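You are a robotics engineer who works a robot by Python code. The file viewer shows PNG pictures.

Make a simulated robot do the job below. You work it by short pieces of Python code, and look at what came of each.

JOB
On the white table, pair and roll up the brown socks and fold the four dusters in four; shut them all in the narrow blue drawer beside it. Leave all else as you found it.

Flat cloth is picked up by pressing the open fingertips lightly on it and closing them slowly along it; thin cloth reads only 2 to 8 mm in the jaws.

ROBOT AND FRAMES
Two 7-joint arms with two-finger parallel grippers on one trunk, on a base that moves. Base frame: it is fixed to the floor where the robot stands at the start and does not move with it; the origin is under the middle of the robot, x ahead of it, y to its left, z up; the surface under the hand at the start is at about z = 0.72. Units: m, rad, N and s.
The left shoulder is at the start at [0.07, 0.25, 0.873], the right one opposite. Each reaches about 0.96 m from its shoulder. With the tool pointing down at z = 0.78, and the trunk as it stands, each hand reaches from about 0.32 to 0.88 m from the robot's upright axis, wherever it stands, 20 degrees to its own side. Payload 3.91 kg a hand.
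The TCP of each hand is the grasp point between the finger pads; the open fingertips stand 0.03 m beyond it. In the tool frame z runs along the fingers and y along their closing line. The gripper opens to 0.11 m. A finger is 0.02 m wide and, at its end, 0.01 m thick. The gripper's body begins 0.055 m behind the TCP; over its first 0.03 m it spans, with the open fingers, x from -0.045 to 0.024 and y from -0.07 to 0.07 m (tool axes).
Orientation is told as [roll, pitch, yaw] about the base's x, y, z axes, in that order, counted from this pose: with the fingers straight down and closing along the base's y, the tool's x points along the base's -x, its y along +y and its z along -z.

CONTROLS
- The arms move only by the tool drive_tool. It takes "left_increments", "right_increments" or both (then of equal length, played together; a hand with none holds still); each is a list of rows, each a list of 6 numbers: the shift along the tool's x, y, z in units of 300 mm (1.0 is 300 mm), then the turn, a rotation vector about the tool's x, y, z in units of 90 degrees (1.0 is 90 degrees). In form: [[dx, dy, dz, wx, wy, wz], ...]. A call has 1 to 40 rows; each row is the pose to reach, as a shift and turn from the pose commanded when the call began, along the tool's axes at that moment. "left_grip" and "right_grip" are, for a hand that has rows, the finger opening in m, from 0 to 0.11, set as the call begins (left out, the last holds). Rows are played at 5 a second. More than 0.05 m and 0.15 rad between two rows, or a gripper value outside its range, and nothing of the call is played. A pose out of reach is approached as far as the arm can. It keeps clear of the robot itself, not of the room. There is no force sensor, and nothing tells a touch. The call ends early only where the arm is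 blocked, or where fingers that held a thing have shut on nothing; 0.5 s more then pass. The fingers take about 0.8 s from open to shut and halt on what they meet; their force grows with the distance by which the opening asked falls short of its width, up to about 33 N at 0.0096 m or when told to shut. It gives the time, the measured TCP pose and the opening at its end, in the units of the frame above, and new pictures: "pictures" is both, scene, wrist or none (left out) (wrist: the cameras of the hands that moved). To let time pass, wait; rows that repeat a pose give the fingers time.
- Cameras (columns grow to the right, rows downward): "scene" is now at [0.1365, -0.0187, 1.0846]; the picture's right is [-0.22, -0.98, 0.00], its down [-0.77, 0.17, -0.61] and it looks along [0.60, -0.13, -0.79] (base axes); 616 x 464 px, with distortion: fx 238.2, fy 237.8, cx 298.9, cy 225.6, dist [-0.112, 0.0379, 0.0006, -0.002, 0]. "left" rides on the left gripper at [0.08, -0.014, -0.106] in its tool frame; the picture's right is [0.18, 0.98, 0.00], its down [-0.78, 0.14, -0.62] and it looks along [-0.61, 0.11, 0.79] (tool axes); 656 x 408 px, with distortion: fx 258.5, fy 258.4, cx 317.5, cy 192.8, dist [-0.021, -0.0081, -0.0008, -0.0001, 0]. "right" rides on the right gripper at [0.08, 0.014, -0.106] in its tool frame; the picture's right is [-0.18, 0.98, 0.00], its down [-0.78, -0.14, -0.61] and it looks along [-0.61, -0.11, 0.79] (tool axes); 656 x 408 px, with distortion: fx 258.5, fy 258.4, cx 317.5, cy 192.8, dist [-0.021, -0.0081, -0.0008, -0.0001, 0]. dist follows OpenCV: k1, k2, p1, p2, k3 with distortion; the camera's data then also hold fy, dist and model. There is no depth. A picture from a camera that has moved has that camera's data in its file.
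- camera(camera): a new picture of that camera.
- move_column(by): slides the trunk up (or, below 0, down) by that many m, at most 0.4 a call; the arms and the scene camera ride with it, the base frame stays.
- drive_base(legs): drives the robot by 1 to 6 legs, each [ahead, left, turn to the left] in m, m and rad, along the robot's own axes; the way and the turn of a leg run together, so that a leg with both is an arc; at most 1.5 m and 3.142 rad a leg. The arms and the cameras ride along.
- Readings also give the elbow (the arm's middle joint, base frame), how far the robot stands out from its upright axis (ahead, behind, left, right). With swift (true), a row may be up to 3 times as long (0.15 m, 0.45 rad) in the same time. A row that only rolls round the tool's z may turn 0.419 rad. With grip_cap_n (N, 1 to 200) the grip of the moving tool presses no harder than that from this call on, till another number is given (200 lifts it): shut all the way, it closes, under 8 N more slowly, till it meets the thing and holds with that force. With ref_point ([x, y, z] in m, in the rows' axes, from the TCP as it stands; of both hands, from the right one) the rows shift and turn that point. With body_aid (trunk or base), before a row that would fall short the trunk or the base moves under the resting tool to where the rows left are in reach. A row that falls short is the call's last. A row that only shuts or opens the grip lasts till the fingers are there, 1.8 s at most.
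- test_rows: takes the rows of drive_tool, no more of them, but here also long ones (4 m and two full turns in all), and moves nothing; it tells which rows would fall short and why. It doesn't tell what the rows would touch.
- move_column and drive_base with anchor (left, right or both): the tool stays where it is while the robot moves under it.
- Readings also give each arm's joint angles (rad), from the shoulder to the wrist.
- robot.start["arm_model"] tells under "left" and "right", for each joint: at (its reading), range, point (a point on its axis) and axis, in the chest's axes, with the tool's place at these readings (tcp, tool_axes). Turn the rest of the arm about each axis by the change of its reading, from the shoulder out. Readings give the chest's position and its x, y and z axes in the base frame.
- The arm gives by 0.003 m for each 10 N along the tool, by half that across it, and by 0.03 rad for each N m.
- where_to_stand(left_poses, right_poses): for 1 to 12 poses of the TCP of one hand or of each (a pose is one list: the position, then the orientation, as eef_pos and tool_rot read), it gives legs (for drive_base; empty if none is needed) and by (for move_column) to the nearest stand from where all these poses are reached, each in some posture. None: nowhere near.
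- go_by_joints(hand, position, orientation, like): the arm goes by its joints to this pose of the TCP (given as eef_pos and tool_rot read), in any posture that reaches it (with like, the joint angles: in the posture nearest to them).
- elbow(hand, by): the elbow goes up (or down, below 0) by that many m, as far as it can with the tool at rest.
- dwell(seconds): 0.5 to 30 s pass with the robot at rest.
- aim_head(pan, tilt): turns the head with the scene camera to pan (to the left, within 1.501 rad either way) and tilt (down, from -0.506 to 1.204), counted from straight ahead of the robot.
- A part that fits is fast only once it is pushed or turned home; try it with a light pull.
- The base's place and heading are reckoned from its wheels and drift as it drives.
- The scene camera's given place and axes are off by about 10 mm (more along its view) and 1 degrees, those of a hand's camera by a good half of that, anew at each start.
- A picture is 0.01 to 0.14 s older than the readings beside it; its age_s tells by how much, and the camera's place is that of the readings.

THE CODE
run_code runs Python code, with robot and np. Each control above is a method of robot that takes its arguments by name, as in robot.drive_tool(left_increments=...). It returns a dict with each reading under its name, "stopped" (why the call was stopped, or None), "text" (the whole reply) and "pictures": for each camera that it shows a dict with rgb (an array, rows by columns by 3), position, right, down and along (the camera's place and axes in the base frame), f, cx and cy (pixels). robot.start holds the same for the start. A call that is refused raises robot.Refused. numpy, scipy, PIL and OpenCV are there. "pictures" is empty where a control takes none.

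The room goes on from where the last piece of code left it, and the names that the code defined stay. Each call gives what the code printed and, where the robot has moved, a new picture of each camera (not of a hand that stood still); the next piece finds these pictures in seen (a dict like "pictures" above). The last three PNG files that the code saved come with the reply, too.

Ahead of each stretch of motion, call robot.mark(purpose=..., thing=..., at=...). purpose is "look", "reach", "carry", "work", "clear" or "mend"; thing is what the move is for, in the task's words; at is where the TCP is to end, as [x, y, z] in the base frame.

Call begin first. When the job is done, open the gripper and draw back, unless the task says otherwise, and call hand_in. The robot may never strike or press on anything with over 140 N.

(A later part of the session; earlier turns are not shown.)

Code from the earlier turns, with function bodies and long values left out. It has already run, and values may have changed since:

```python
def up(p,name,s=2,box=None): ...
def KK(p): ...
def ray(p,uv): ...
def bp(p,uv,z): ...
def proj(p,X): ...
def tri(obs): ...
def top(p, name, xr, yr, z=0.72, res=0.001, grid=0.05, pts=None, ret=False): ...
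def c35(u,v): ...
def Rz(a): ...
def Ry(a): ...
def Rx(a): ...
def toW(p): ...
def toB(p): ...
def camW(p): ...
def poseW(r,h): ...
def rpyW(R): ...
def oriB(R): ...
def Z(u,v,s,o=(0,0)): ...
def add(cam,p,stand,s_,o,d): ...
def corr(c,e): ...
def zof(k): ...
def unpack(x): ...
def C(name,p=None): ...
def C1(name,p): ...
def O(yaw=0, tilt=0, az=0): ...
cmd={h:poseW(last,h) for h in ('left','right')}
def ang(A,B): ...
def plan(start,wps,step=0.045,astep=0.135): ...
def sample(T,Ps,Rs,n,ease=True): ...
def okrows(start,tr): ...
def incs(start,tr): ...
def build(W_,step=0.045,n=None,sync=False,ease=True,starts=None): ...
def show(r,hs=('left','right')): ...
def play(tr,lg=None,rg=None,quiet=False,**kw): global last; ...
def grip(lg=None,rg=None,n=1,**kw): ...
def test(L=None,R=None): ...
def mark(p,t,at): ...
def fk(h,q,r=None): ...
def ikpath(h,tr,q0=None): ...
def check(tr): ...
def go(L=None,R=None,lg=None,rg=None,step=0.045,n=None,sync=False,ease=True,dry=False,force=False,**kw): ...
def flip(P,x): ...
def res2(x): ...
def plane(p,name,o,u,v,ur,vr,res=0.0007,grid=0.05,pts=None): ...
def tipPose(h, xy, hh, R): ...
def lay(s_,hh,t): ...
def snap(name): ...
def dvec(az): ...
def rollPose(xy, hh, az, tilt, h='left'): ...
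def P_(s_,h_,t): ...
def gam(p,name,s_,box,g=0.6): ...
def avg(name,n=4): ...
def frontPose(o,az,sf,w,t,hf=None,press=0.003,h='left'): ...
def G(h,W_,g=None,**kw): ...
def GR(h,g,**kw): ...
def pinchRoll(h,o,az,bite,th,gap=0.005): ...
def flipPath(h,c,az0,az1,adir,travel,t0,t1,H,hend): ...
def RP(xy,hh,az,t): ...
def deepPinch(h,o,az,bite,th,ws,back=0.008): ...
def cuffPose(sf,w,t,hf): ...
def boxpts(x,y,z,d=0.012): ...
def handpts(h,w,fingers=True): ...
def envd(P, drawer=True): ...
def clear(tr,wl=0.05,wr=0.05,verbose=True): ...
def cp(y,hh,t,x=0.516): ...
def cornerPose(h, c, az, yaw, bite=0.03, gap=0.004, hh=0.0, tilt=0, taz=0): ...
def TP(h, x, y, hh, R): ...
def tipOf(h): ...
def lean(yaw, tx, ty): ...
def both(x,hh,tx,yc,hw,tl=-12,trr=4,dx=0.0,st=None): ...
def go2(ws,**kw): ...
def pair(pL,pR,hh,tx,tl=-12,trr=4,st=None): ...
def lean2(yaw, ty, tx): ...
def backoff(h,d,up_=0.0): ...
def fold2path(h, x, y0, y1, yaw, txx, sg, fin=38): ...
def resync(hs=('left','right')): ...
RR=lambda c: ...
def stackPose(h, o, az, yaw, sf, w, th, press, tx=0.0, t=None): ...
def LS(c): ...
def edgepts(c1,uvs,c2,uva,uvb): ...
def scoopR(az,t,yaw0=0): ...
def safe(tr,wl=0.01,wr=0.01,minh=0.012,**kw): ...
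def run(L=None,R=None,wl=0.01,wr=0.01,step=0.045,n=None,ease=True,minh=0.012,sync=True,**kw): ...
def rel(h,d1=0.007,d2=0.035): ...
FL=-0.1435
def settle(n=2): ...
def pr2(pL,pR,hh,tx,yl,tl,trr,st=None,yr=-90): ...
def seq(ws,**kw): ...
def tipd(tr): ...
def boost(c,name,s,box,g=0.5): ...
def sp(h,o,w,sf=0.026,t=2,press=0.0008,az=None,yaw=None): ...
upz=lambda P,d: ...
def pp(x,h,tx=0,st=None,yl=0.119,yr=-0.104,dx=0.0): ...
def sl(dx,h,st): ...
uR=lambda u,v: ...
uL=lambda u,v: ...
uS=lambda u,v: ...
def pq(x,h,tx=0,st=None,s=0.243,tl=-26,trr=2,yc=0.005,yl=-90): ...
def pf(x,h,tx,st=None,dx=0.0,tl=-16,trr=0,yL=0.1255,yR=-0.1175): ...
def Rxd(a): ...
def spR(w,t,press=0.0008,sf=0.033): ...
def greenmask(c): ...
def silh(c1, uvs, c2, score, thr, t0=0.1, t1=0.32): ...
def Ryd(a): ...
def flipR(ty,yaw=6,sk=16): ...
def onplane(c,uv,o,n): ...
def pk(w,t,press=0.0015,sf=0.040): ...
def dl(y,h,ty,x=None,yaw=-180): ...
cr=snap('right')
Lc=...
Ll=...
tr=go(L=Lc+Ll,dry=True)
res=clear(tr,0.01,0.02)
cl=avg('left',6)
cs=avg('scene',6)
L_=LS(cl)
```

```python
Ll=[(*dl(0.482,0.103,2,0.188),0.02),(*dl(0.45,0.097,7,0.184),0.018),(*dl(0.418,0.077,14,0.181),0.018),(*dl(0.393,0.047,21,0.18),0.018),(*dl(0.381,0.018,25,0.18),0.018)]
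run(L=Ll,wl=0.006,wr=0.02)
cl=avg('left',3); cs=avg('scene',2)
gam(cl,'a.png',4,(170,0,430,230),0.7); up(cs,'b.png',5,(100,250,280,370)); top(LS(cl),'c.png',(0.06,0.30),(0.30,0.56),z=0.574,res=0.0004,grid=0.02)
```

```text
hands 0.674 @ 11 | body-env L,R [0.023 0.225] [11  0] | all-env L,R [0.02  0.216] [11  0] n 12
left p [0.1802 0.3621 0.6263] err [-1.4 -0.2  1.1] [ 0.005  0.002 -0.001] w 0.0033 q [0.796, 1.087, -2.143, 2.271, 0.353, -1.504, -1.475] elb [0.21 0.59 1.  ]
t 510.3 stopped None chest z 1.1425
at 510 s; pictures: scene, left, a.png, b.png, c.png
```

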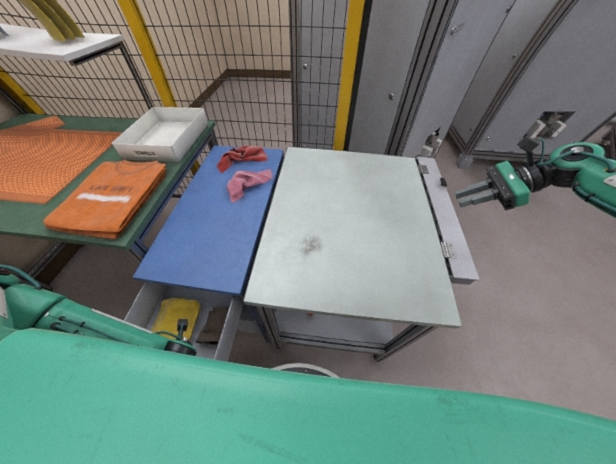

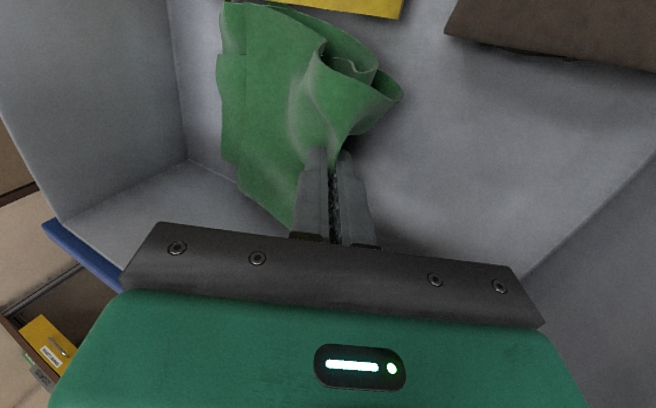

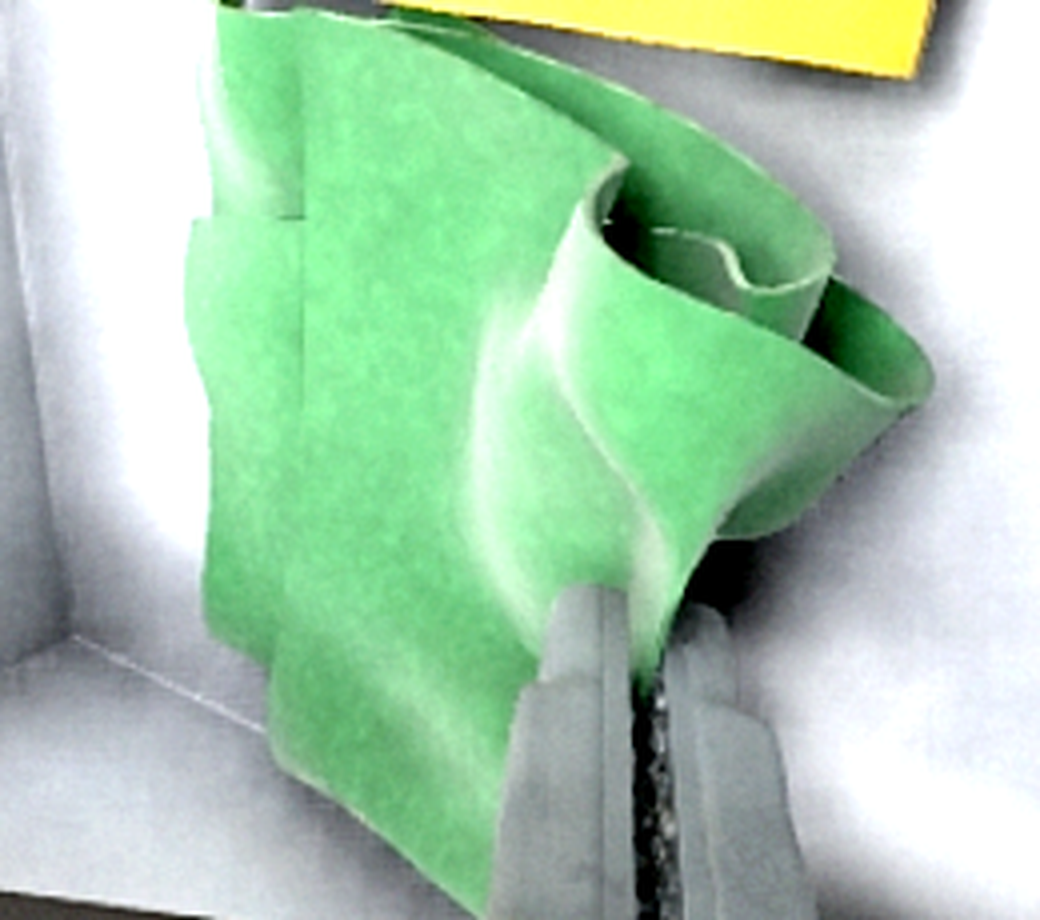

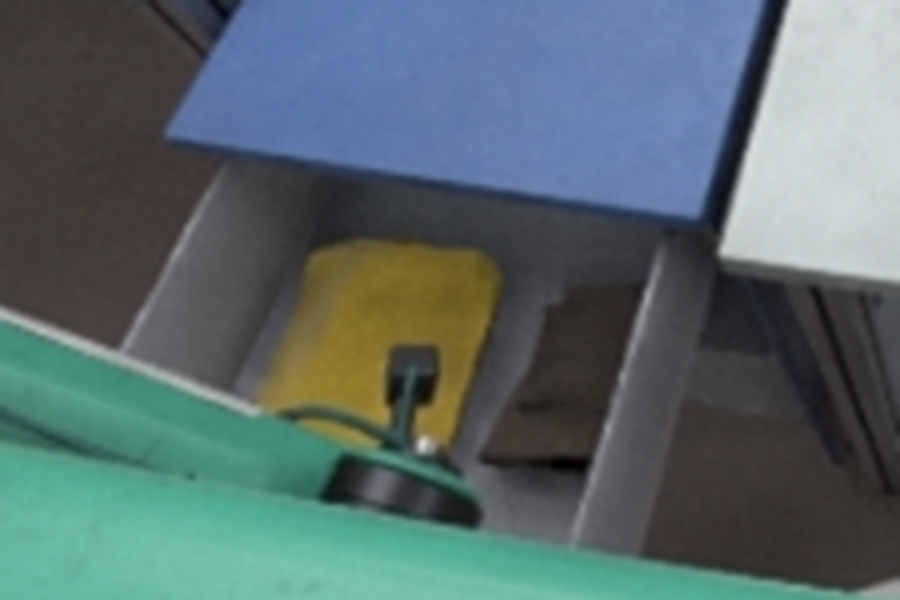

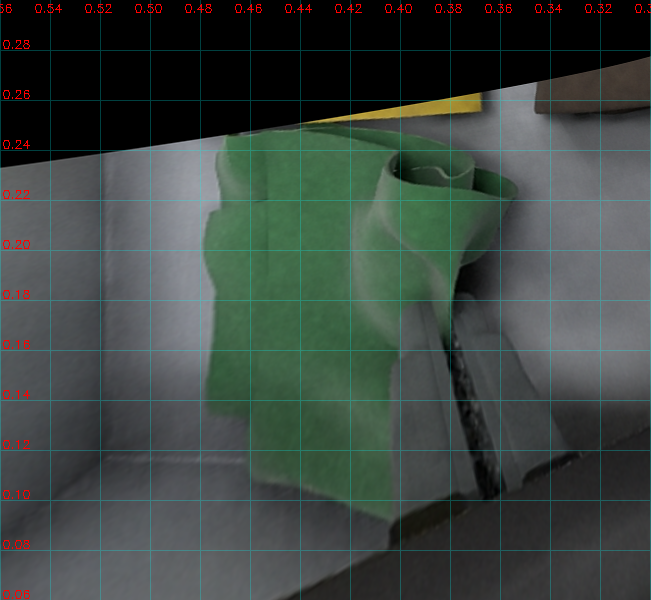

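```python
mark('clear','green duster',dl(0.385,0.10,8,0.195)[0])
run(L=[(*dl(0.374,0.013,25,0.18),0.02)],lg=0.02,wl=0.02,wr=0.02,ease=False,quiet=True)
run(L=[(*dl(0.366,0.03,22,0.18),0.015),(*dl(0.362,0.06,15,0.182),0.025),(*dl(0.385,0.11,5,0.195),0.035)],wl=0.02,wr=0.02)
cl=avg('left',3); cs=avg('scene',2)
gam(cl,'a.png',5,(200,0,400,190),0.7); top(LS(cl),'c.png',(0.08,0.30),(0.28,0.56),z=0.572,res=0.0004,grid=0.02)
```

```text
hands 0.669 @ 0 | body-env L,R [0.016 0.225] [0 0] | all-env L,R [0.012 0.216] [0 0] n 1
hands 0.667 @ 1 | body-env L,R [0.012 0.225] [1 0] | all-env L,R [0.012 0.216] [1 0] n 6
left p [0.1952 0.3765 0.7214] err [-1.4  0.1  1.5] [ 0.001 -0.    -0.005] w 0.0204 q [0.974, 1.55, -2.065, 2.492, 0.541, -1.1, -1.876] elb [0.09 0.65 1.12]
t 512.8 stopped None chest z 1.1425
at 513 s; pictures: scene, left, a.png, c.png
```

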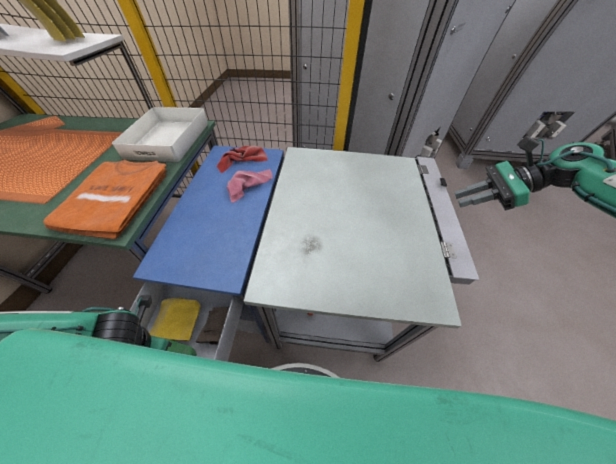

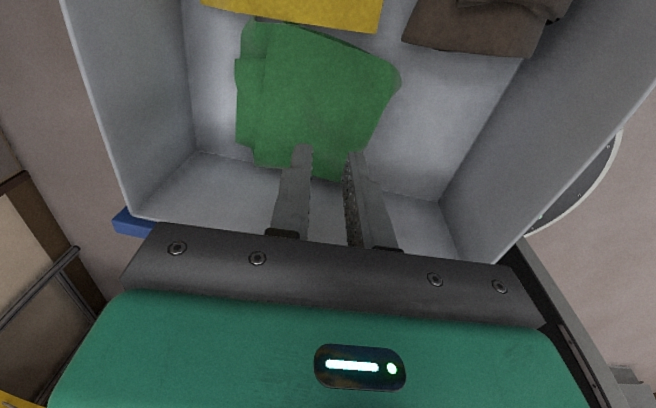

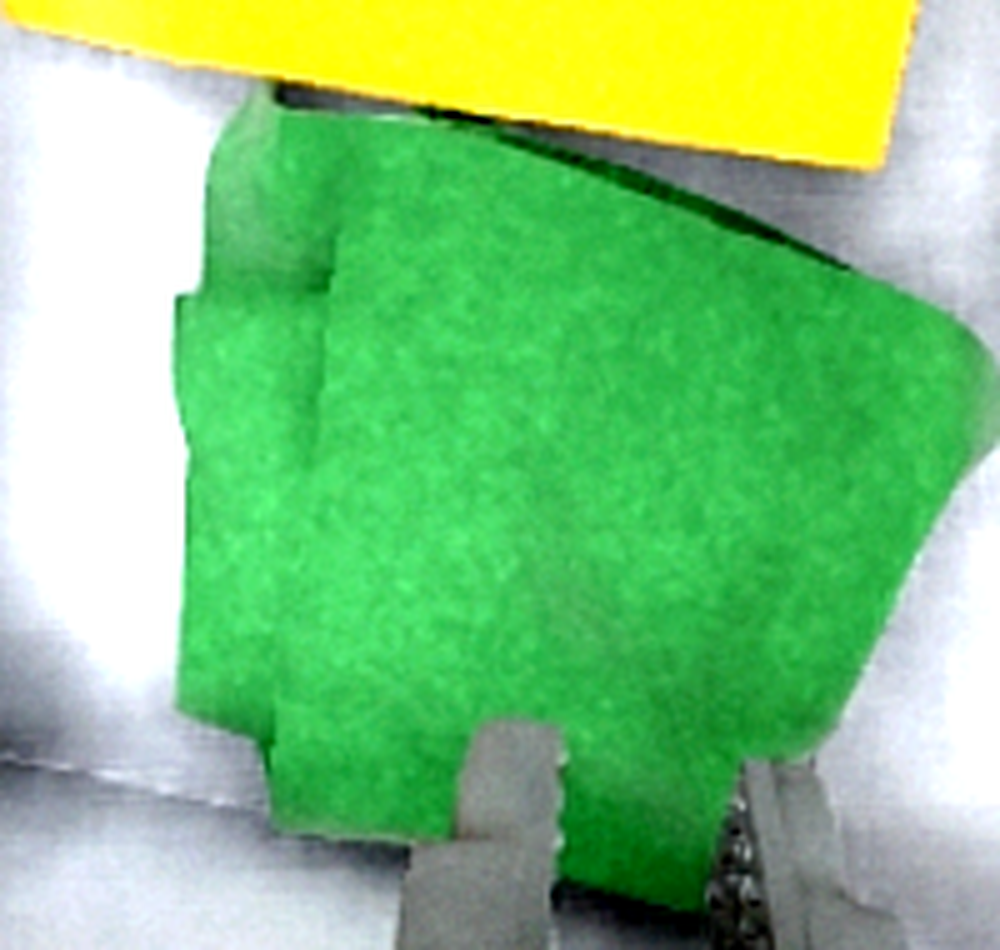

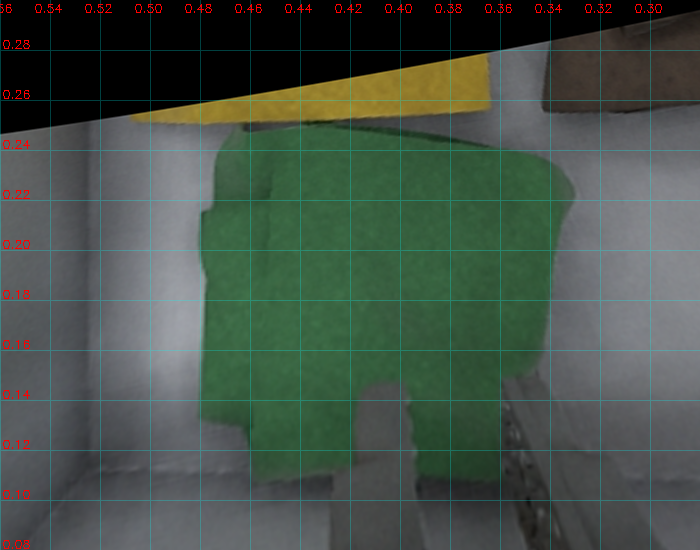

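```python
cs=avg('scene',10)
top(cs,'a.png',(0.66,1.06),(0.18,0.56),z=0.7175,res=0.0004,grid=0.05)
up(cs,'b.png',10,(205,135,290,210))
for az,t,y in [(0,60,0.07),(-20,60,0.07),(-30,58,0.07),(0,50,0.1),(-20,60,0.0)]:
    P=TP('left',0.35,y,0.002,O(-90+az,t,az))
    pre=TP('left',0.42,0.2,0.1,O(-100,30,-20))
    trr=build({'left':[TP('left',0.3,0.46,0.06,O(-140,0,0)),pre,P]})
    q=np.degrees(ikpath('left',trr['left'])[-1][0]); print(az,t,y,np.round(q),check(trr)[:200])
```

```text
0 60 0.07 [  41.   26. -114.  129.  -30. -110.   13.] left hand would fall short: row 15, 16, 17, 18, 19, 20 (row 15: joint 4 at its end (1 is at the shoulder); short by 0.03 m and 0.105 rad; another posture of the arm reaches the last pose; with body_ai
-20 60 0.07 [  42.   38. -116.  133.  -36.  -86.    5.] left hand would fall short: row 15, 16, 17, 18, 19, 20 (row 15: joint 4 at its end (1 is at the shoulder); short by 0.027 m and 0.087 rad; another posture of the arm reaches the last pose; with body_a
-30 58 0.07 [  43.   44. -114.  134.  -34.  -72.   -0.] left hand would fall short: row 15, 16, 17, 18, 19, 20 (row 15: joint 4 at its end (1 is at the shoulder); short by 0.028 m and 0.105 rad; another posture of the arm reaches the last pose; with body_a
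0 50 0.1 [  45.   31. -113.  135.  -17. -106.   16.] left hand would fall short: row 14, 15, 16, 17, 18, 19 (row 14: joint 4 at its end (1 is at the shoulder); short by 0.011 m and 0.035 rad; another posture of the arm reaches the last pose; with body_a
-20 60 0.0 [  45.   24. -116.  128.  -30.  -94.    6.] left hand would fall short: row 15, 16, 17, 18 (row 15: joint 4 at its end (1 is at the shoulder); short by 0.033 m and 0.087 rad; another posture of the arm reaches the last pose; with body_aid the r
at 513 s; pictures: scene, a.png, b.png
```

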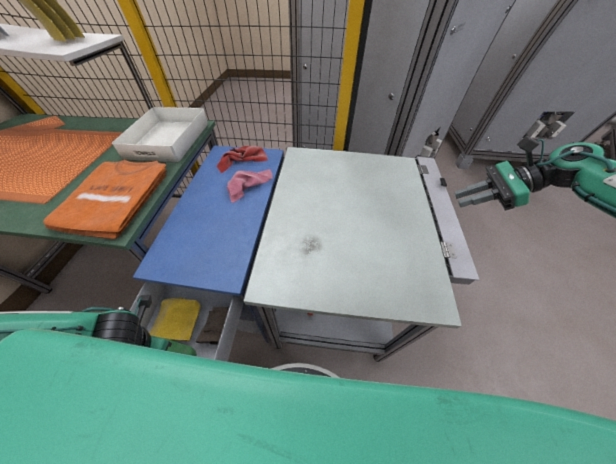

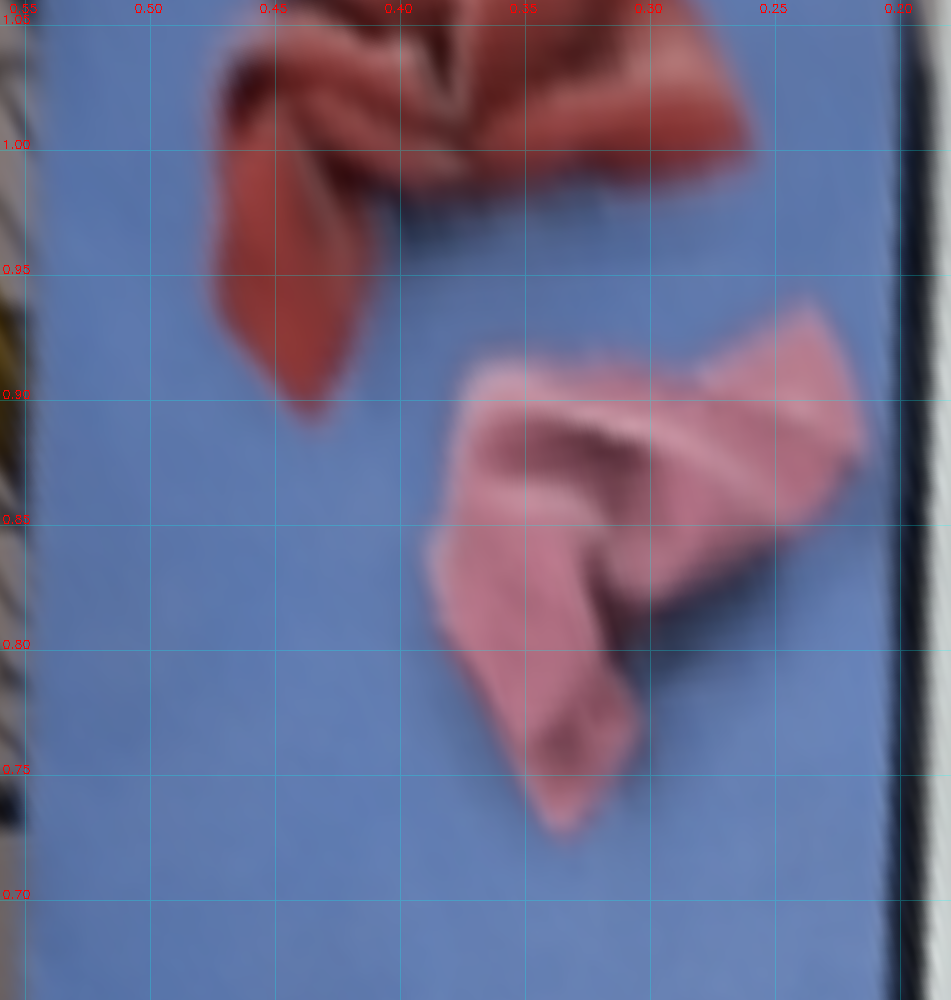

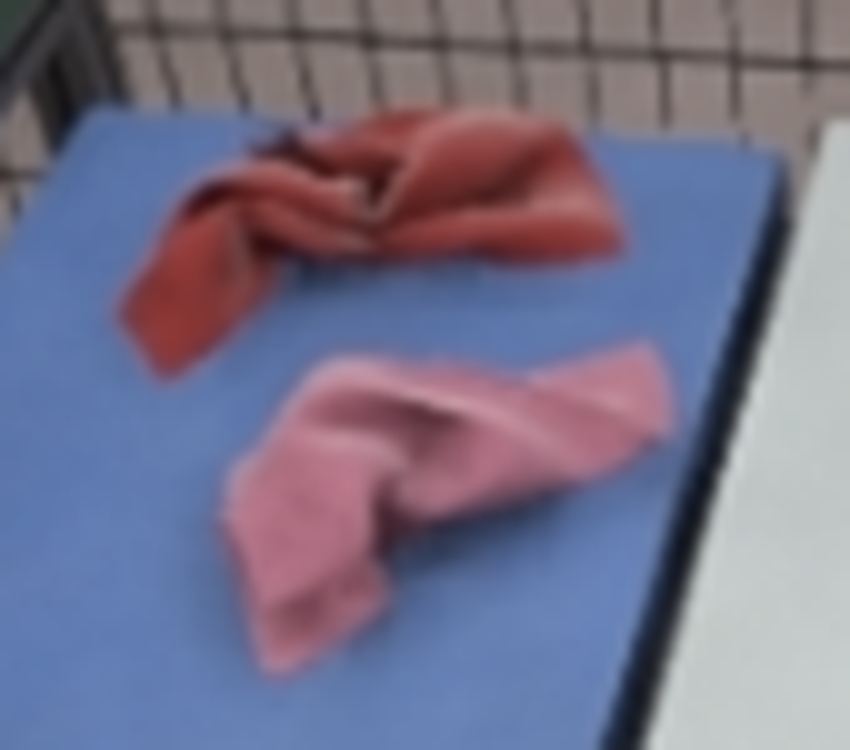

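```python
cP=np.array([0.726,0.340]); azC=-12
hv=cornerPose('left',cP-np.array([0.004,0.004]),azC,azC-90,bite=0.030,gap=0.003,hh=0.05)
L1=[TP('left',0.285,0.44,FL+0.125,O(-160,8,180))]
L2=[TP('left',0.335,0.45,0.045,O(-145,4,180)),TP('left',0.52,0.40,0.085,O(-120,0,0)),hv]
tr=go(L=L1+L2,dry=True); clear(tr,0.036,0.02)
mark('reach','pink duster',hv[0])
run(L=L1,lg=0.033,wl=0.033,wr=0.02,ease=False,quiet=True)
cg=avg('left',3); gam(cg,'a.png',7,(250,60,400,200),0.7)
run(L=L2,wl=0.033,wr=0.02)
cl=avg('left',3); top(cl,'b.png',(0.68,0.84),(0.27,0.42),z=0.7255,res=0.0002,grid=0.02); up(cl,'c.png',1.6)
```

```text
16 every row is in reach
hands 0.637 @ 14 | body-env L,R [0.079 0.225] [3 0] | all-env L,R [0.051 0.216] [4 0] n 16
hands 0.74 @ 0 | body-env L,R [0.077 0.225] [2 0] | all-env L,R [0.074 0.216] [2 0] n 3
hands 0.637 @ 11 | body-env L,R [0.083 0.225] [0 0] | all-env L,R [0.055 0.216] [1 0] n 13
left p [0.7336 0.3313 0.805 ] err [-1.6 -1.9  1.5] [ 0.002  0.002 -0.004] w 0.0333 q [1.388, 0.644, -1.635, 1.089, 1.517, -1.347, -1.326] elb [0.4  0.47 1.08]
t 517.6 stopped None chest z 1.1424
at 518 s; pictures: scene, left, a.png, b.png, c.png
```

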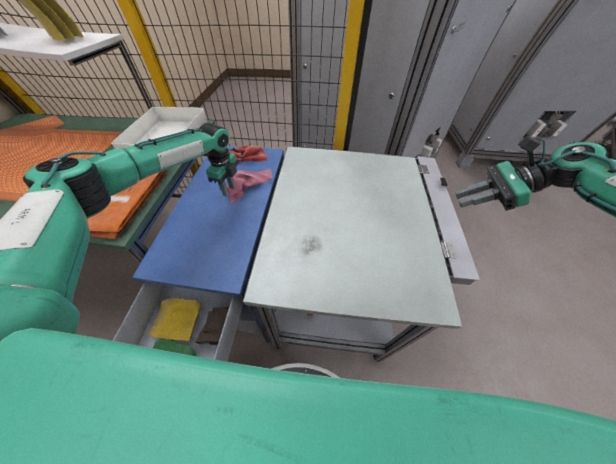

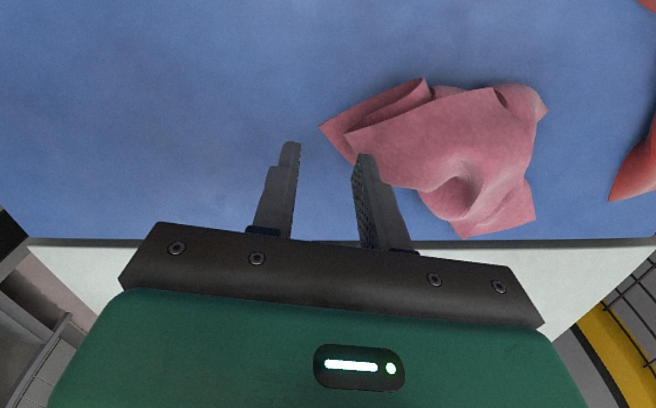

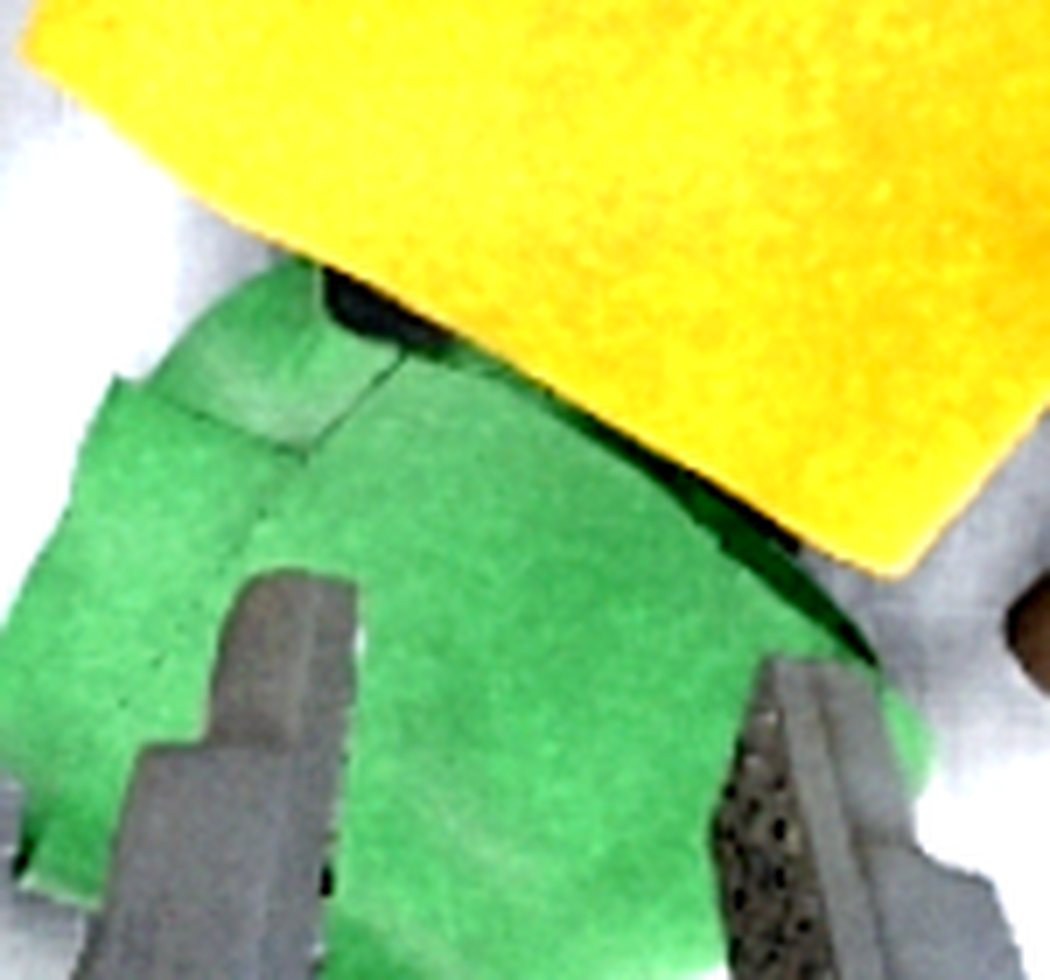

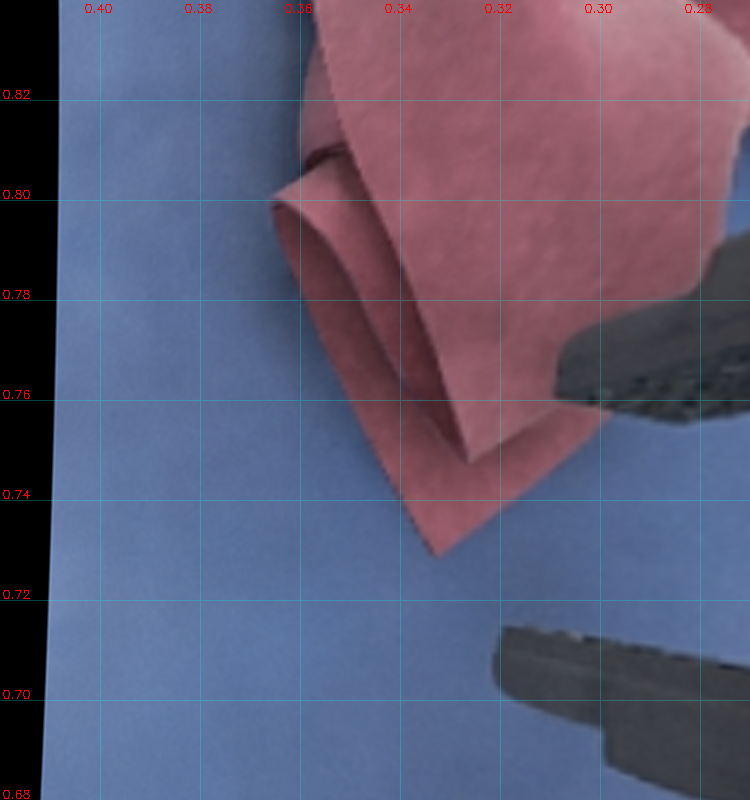

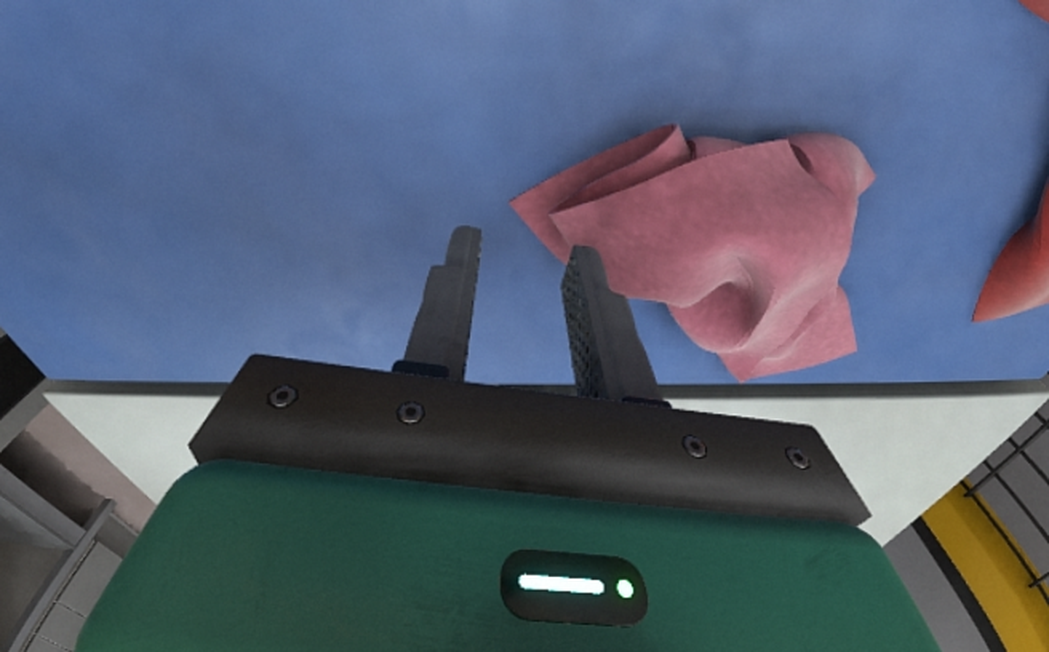

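```python
cl=avg('left',10); up(cl,'a.png',8,(310,70,440,190)); up(cl,'b.png',6,(400,70,560,250)); cs=avg('scene',10); up(cs,'c.png',18,(220,160,280,210))
```

```text
at 518 s; pictures: a.png, b.png, c.png
```

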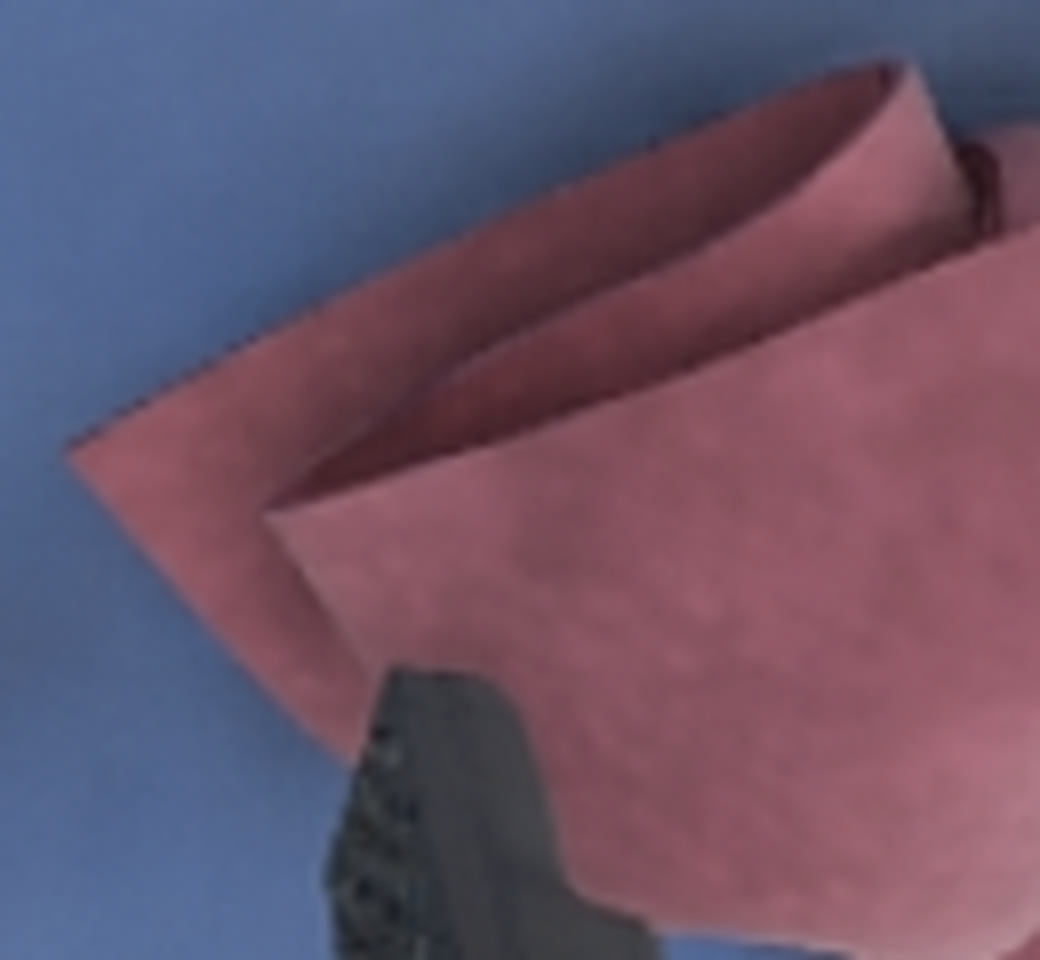

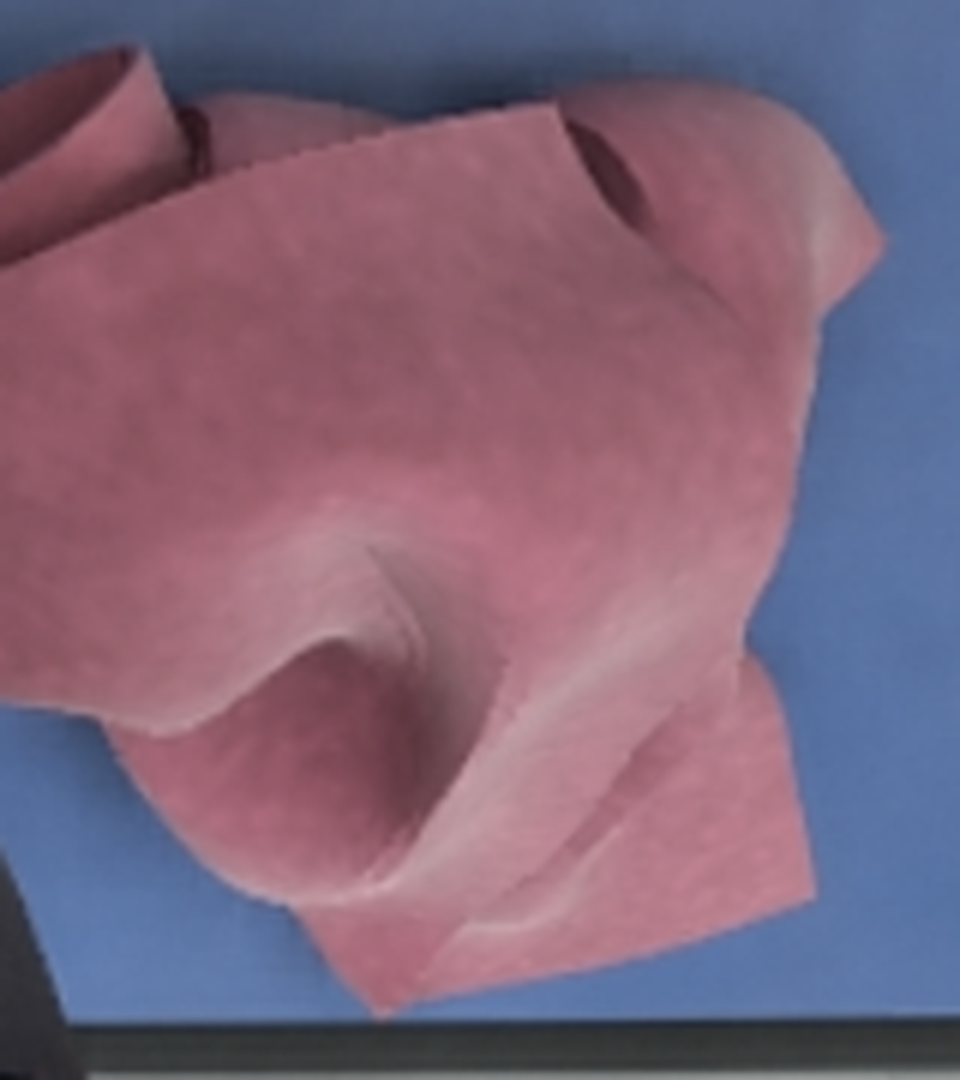

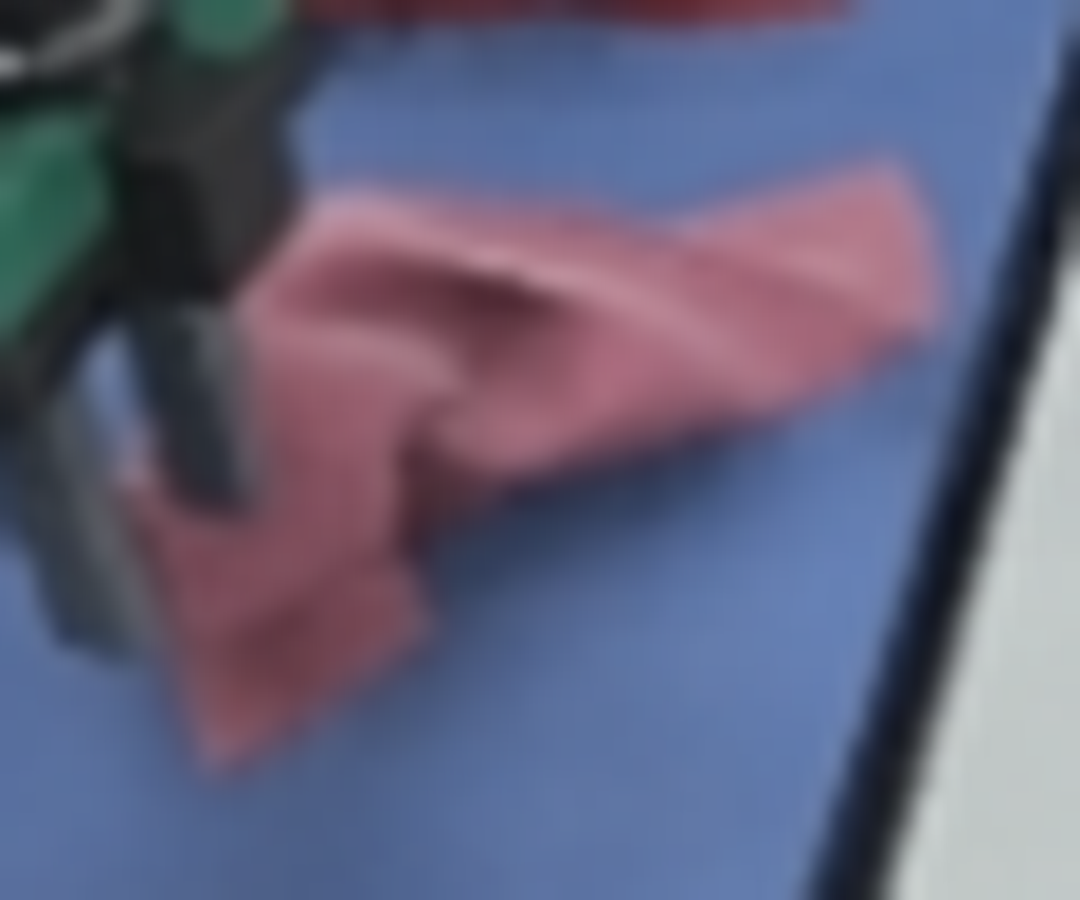

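```python
L_=LS(cl); uA=lambda u,v:Z(u,v,8,(310,70)); uS2=lambda u,v:Z(u,v,18,(220,160))
print('A',tri([(L_,uA(68,455)),(cs,uS2(220,780))]))
print('right edge',edgepts(L_,[uA(68,455),uA(200,610),uA(350,765)],cs,uS2(230,778),uS2(435,630)))
print('upper fold',edgepts(L_,[uA(265,515),uA(375,670)],cs,uS2(215,625),uS2(370,550)))
print('A on top',bp(cl,uA(68,455),0.7245),bp(L_,uA(68,455),0.7155),bp(cs,uS2(220,780),0.7155))
print('far corner',tri([(L_,Z(815,895,6,(400,70))),(cs,uS2(890,155))]))
print('other',tri([(L_,Z(380,1018,6,(400,70))),(cs,uS2(945,325))]))
```

```text
A (array([0.7272, 0.3371, 0.7124]), [array([-0.2, -0.2]), array([ 0., -0.])])
right edge [array([0.7273, 0.3366, 0.7115]), array([0.7399, 0.3224, 0.7169]), array([0.7549, 0.3072, 0.7218])]
upper fold [array([0.7443, 0.342 , 0.7378]), array([0.7541, 0.3283, 0.7402])]
A on top [0.729  0.3323 0.7245] [0.7274 0.3383 0.7155] [0.7242 0.3357 0.7155]
far corner (array([0.9406, 0.2368, 0.7166]), [array([1.2, 0.6]), array([-0. ,  0.2])])
other (array([0.8761, 0.2109, 0.7191]), [array([2. , 1.4]), array([-0.1,  0.5])])
at 518 s; pictures: none, as the robot has not moved
```

```python
cP=np.array([0.7305,0.3335]); azC=-10
g=cornerPose('left',cP,azC,azC-90,bite=0.028,gap=0.003,hh=-0.0025)
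dd=np.r_[dvec(azC),0]
Lw=[(g[0]-0.022*dd+[0,0,0.03],g[1],0.03),(g[0]-0.019*dd+[0,0,0.013],g[1],0.02),(g[0]+[0,0,0.010],g[1],0.012),(*g,0.01)]
mark('reach','pink duster',g[0])
run(L=Lw,lg=0.031,wl=0.031,wr=0.02)
cl=avg('left',2); up(cl,'a.png',5,(250,60,450,220))
r=grip(lg=0,grip_cap_n=20)
cl=avg('left',2); up(cl,'b.png',5,(250,60,450,220))
```

```text
hands 0.637 @ 0 | body-env L,R [0.09  0.225] [5 0] | all-env L,R [0.005 0.216] [5 0] n 6
left p [0.742  0.3287 0.7544] err [-0.8 -2.6  3.4] [ 0.004  0.001 -0.006] w 0.03 q [1.309, 0.579, -1.623, 0.969, 1.494, -1.285, -1.346] elb [0.4  0.45 1.05]
t 519.1 stopped None chest z 1.1423
left p [0.7424 0.3287 0.754 ] err [-0.4 -2.6  3. ] [ 0.006 -0.008  0.   ] w 0.0 q [1.309, 0.583, -1.621, 0.977, 1.487, -1.278, -1.333] elb [0.4  0.45 1.05]
t 524.3 stopped None chest z 1.1421
at 524 s; pictures: scene, left, a.png, b.png
```

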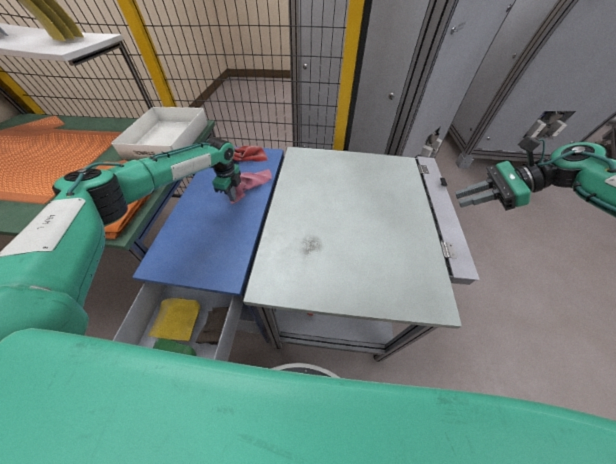

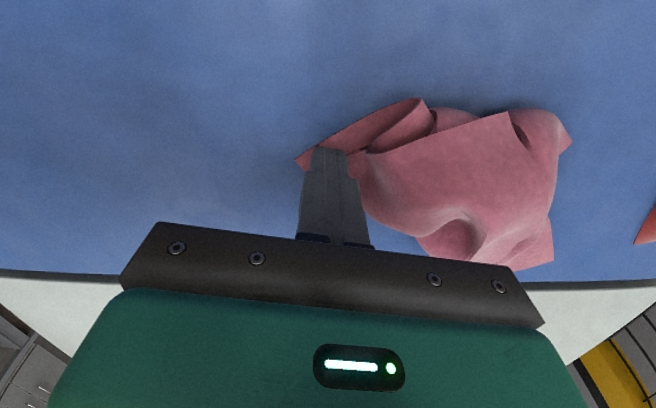

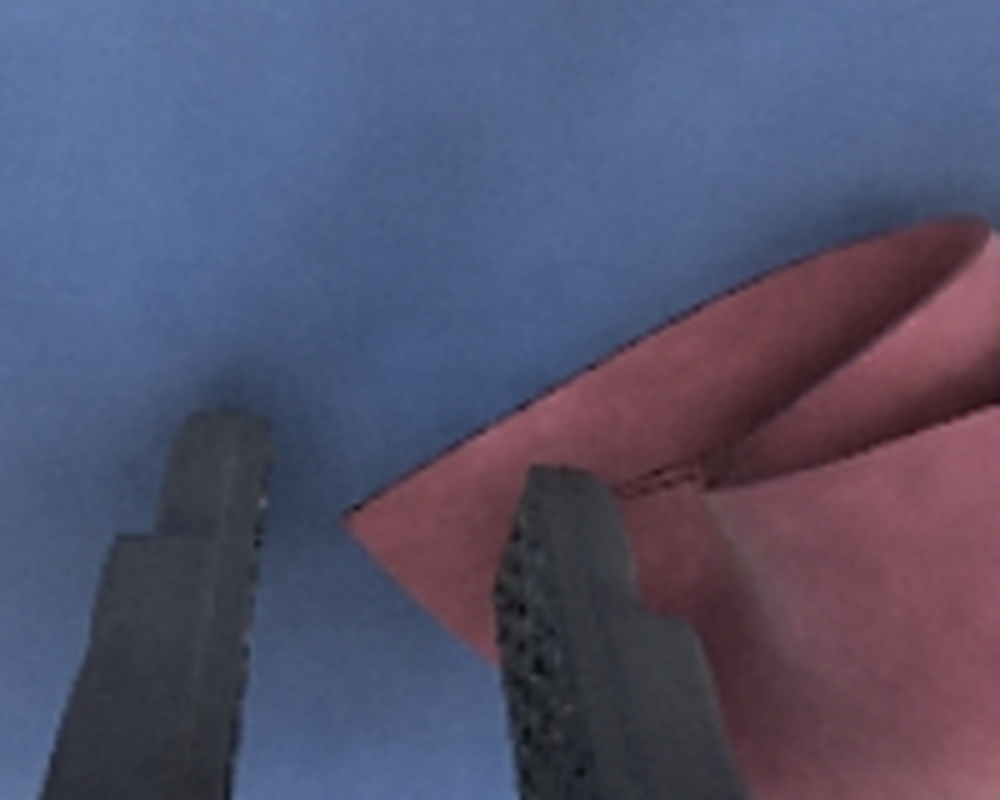

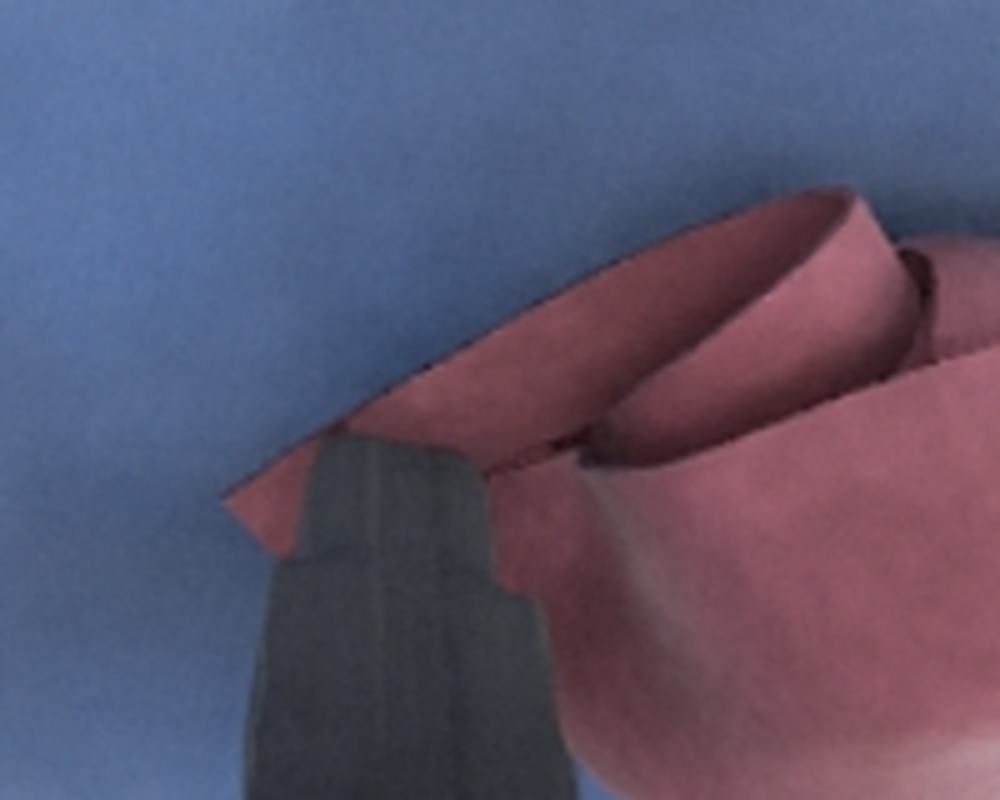

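```python
mark('mend','pink duster',g[0]-0.012*dd)
run(L=[(*upz(cmd['left'],0.012),0.02)],wl=0.004,wr=0.02,ease=False,quiet=True)
run(L=[(g[0]-0.012*dd+[0,0,0.024],g[1],0.02)],lg=0.028,wl=0.03,wr=0.02)
cl=avg('left',4); up(cl,'a.png',6,(260,70,430,220)); top(cl,'b.png',(0.69,0.80),(0.28,0.39),z=0.7245,res=0.00015,grid=0.01)
```

```text
hands 0.637 @ 0 | body-env L,R [0.102 0.225] [0 0] | all-env L,R [0.017 0.216] [0 0] n 1
hands 0.637 @ 0 | body-env L,R [0.108 0.225] [0 0] | all-env L,R [0.023 0.216] [0 0] n 2
left p [0.7295 0.332  0.7771] err [-1.5 -1.4  2.1] [ 0.007 -0.003  0.   ] w 0.0281 q [1.354, 0.639, -1.653, 1.079, 1.508, -1.3, -1.288] elb [0.4  0.47 1.07]
t 526.5 stopped None chest z 1.1419
at 526 s; pictures: scene, left, a.png, b.png
```

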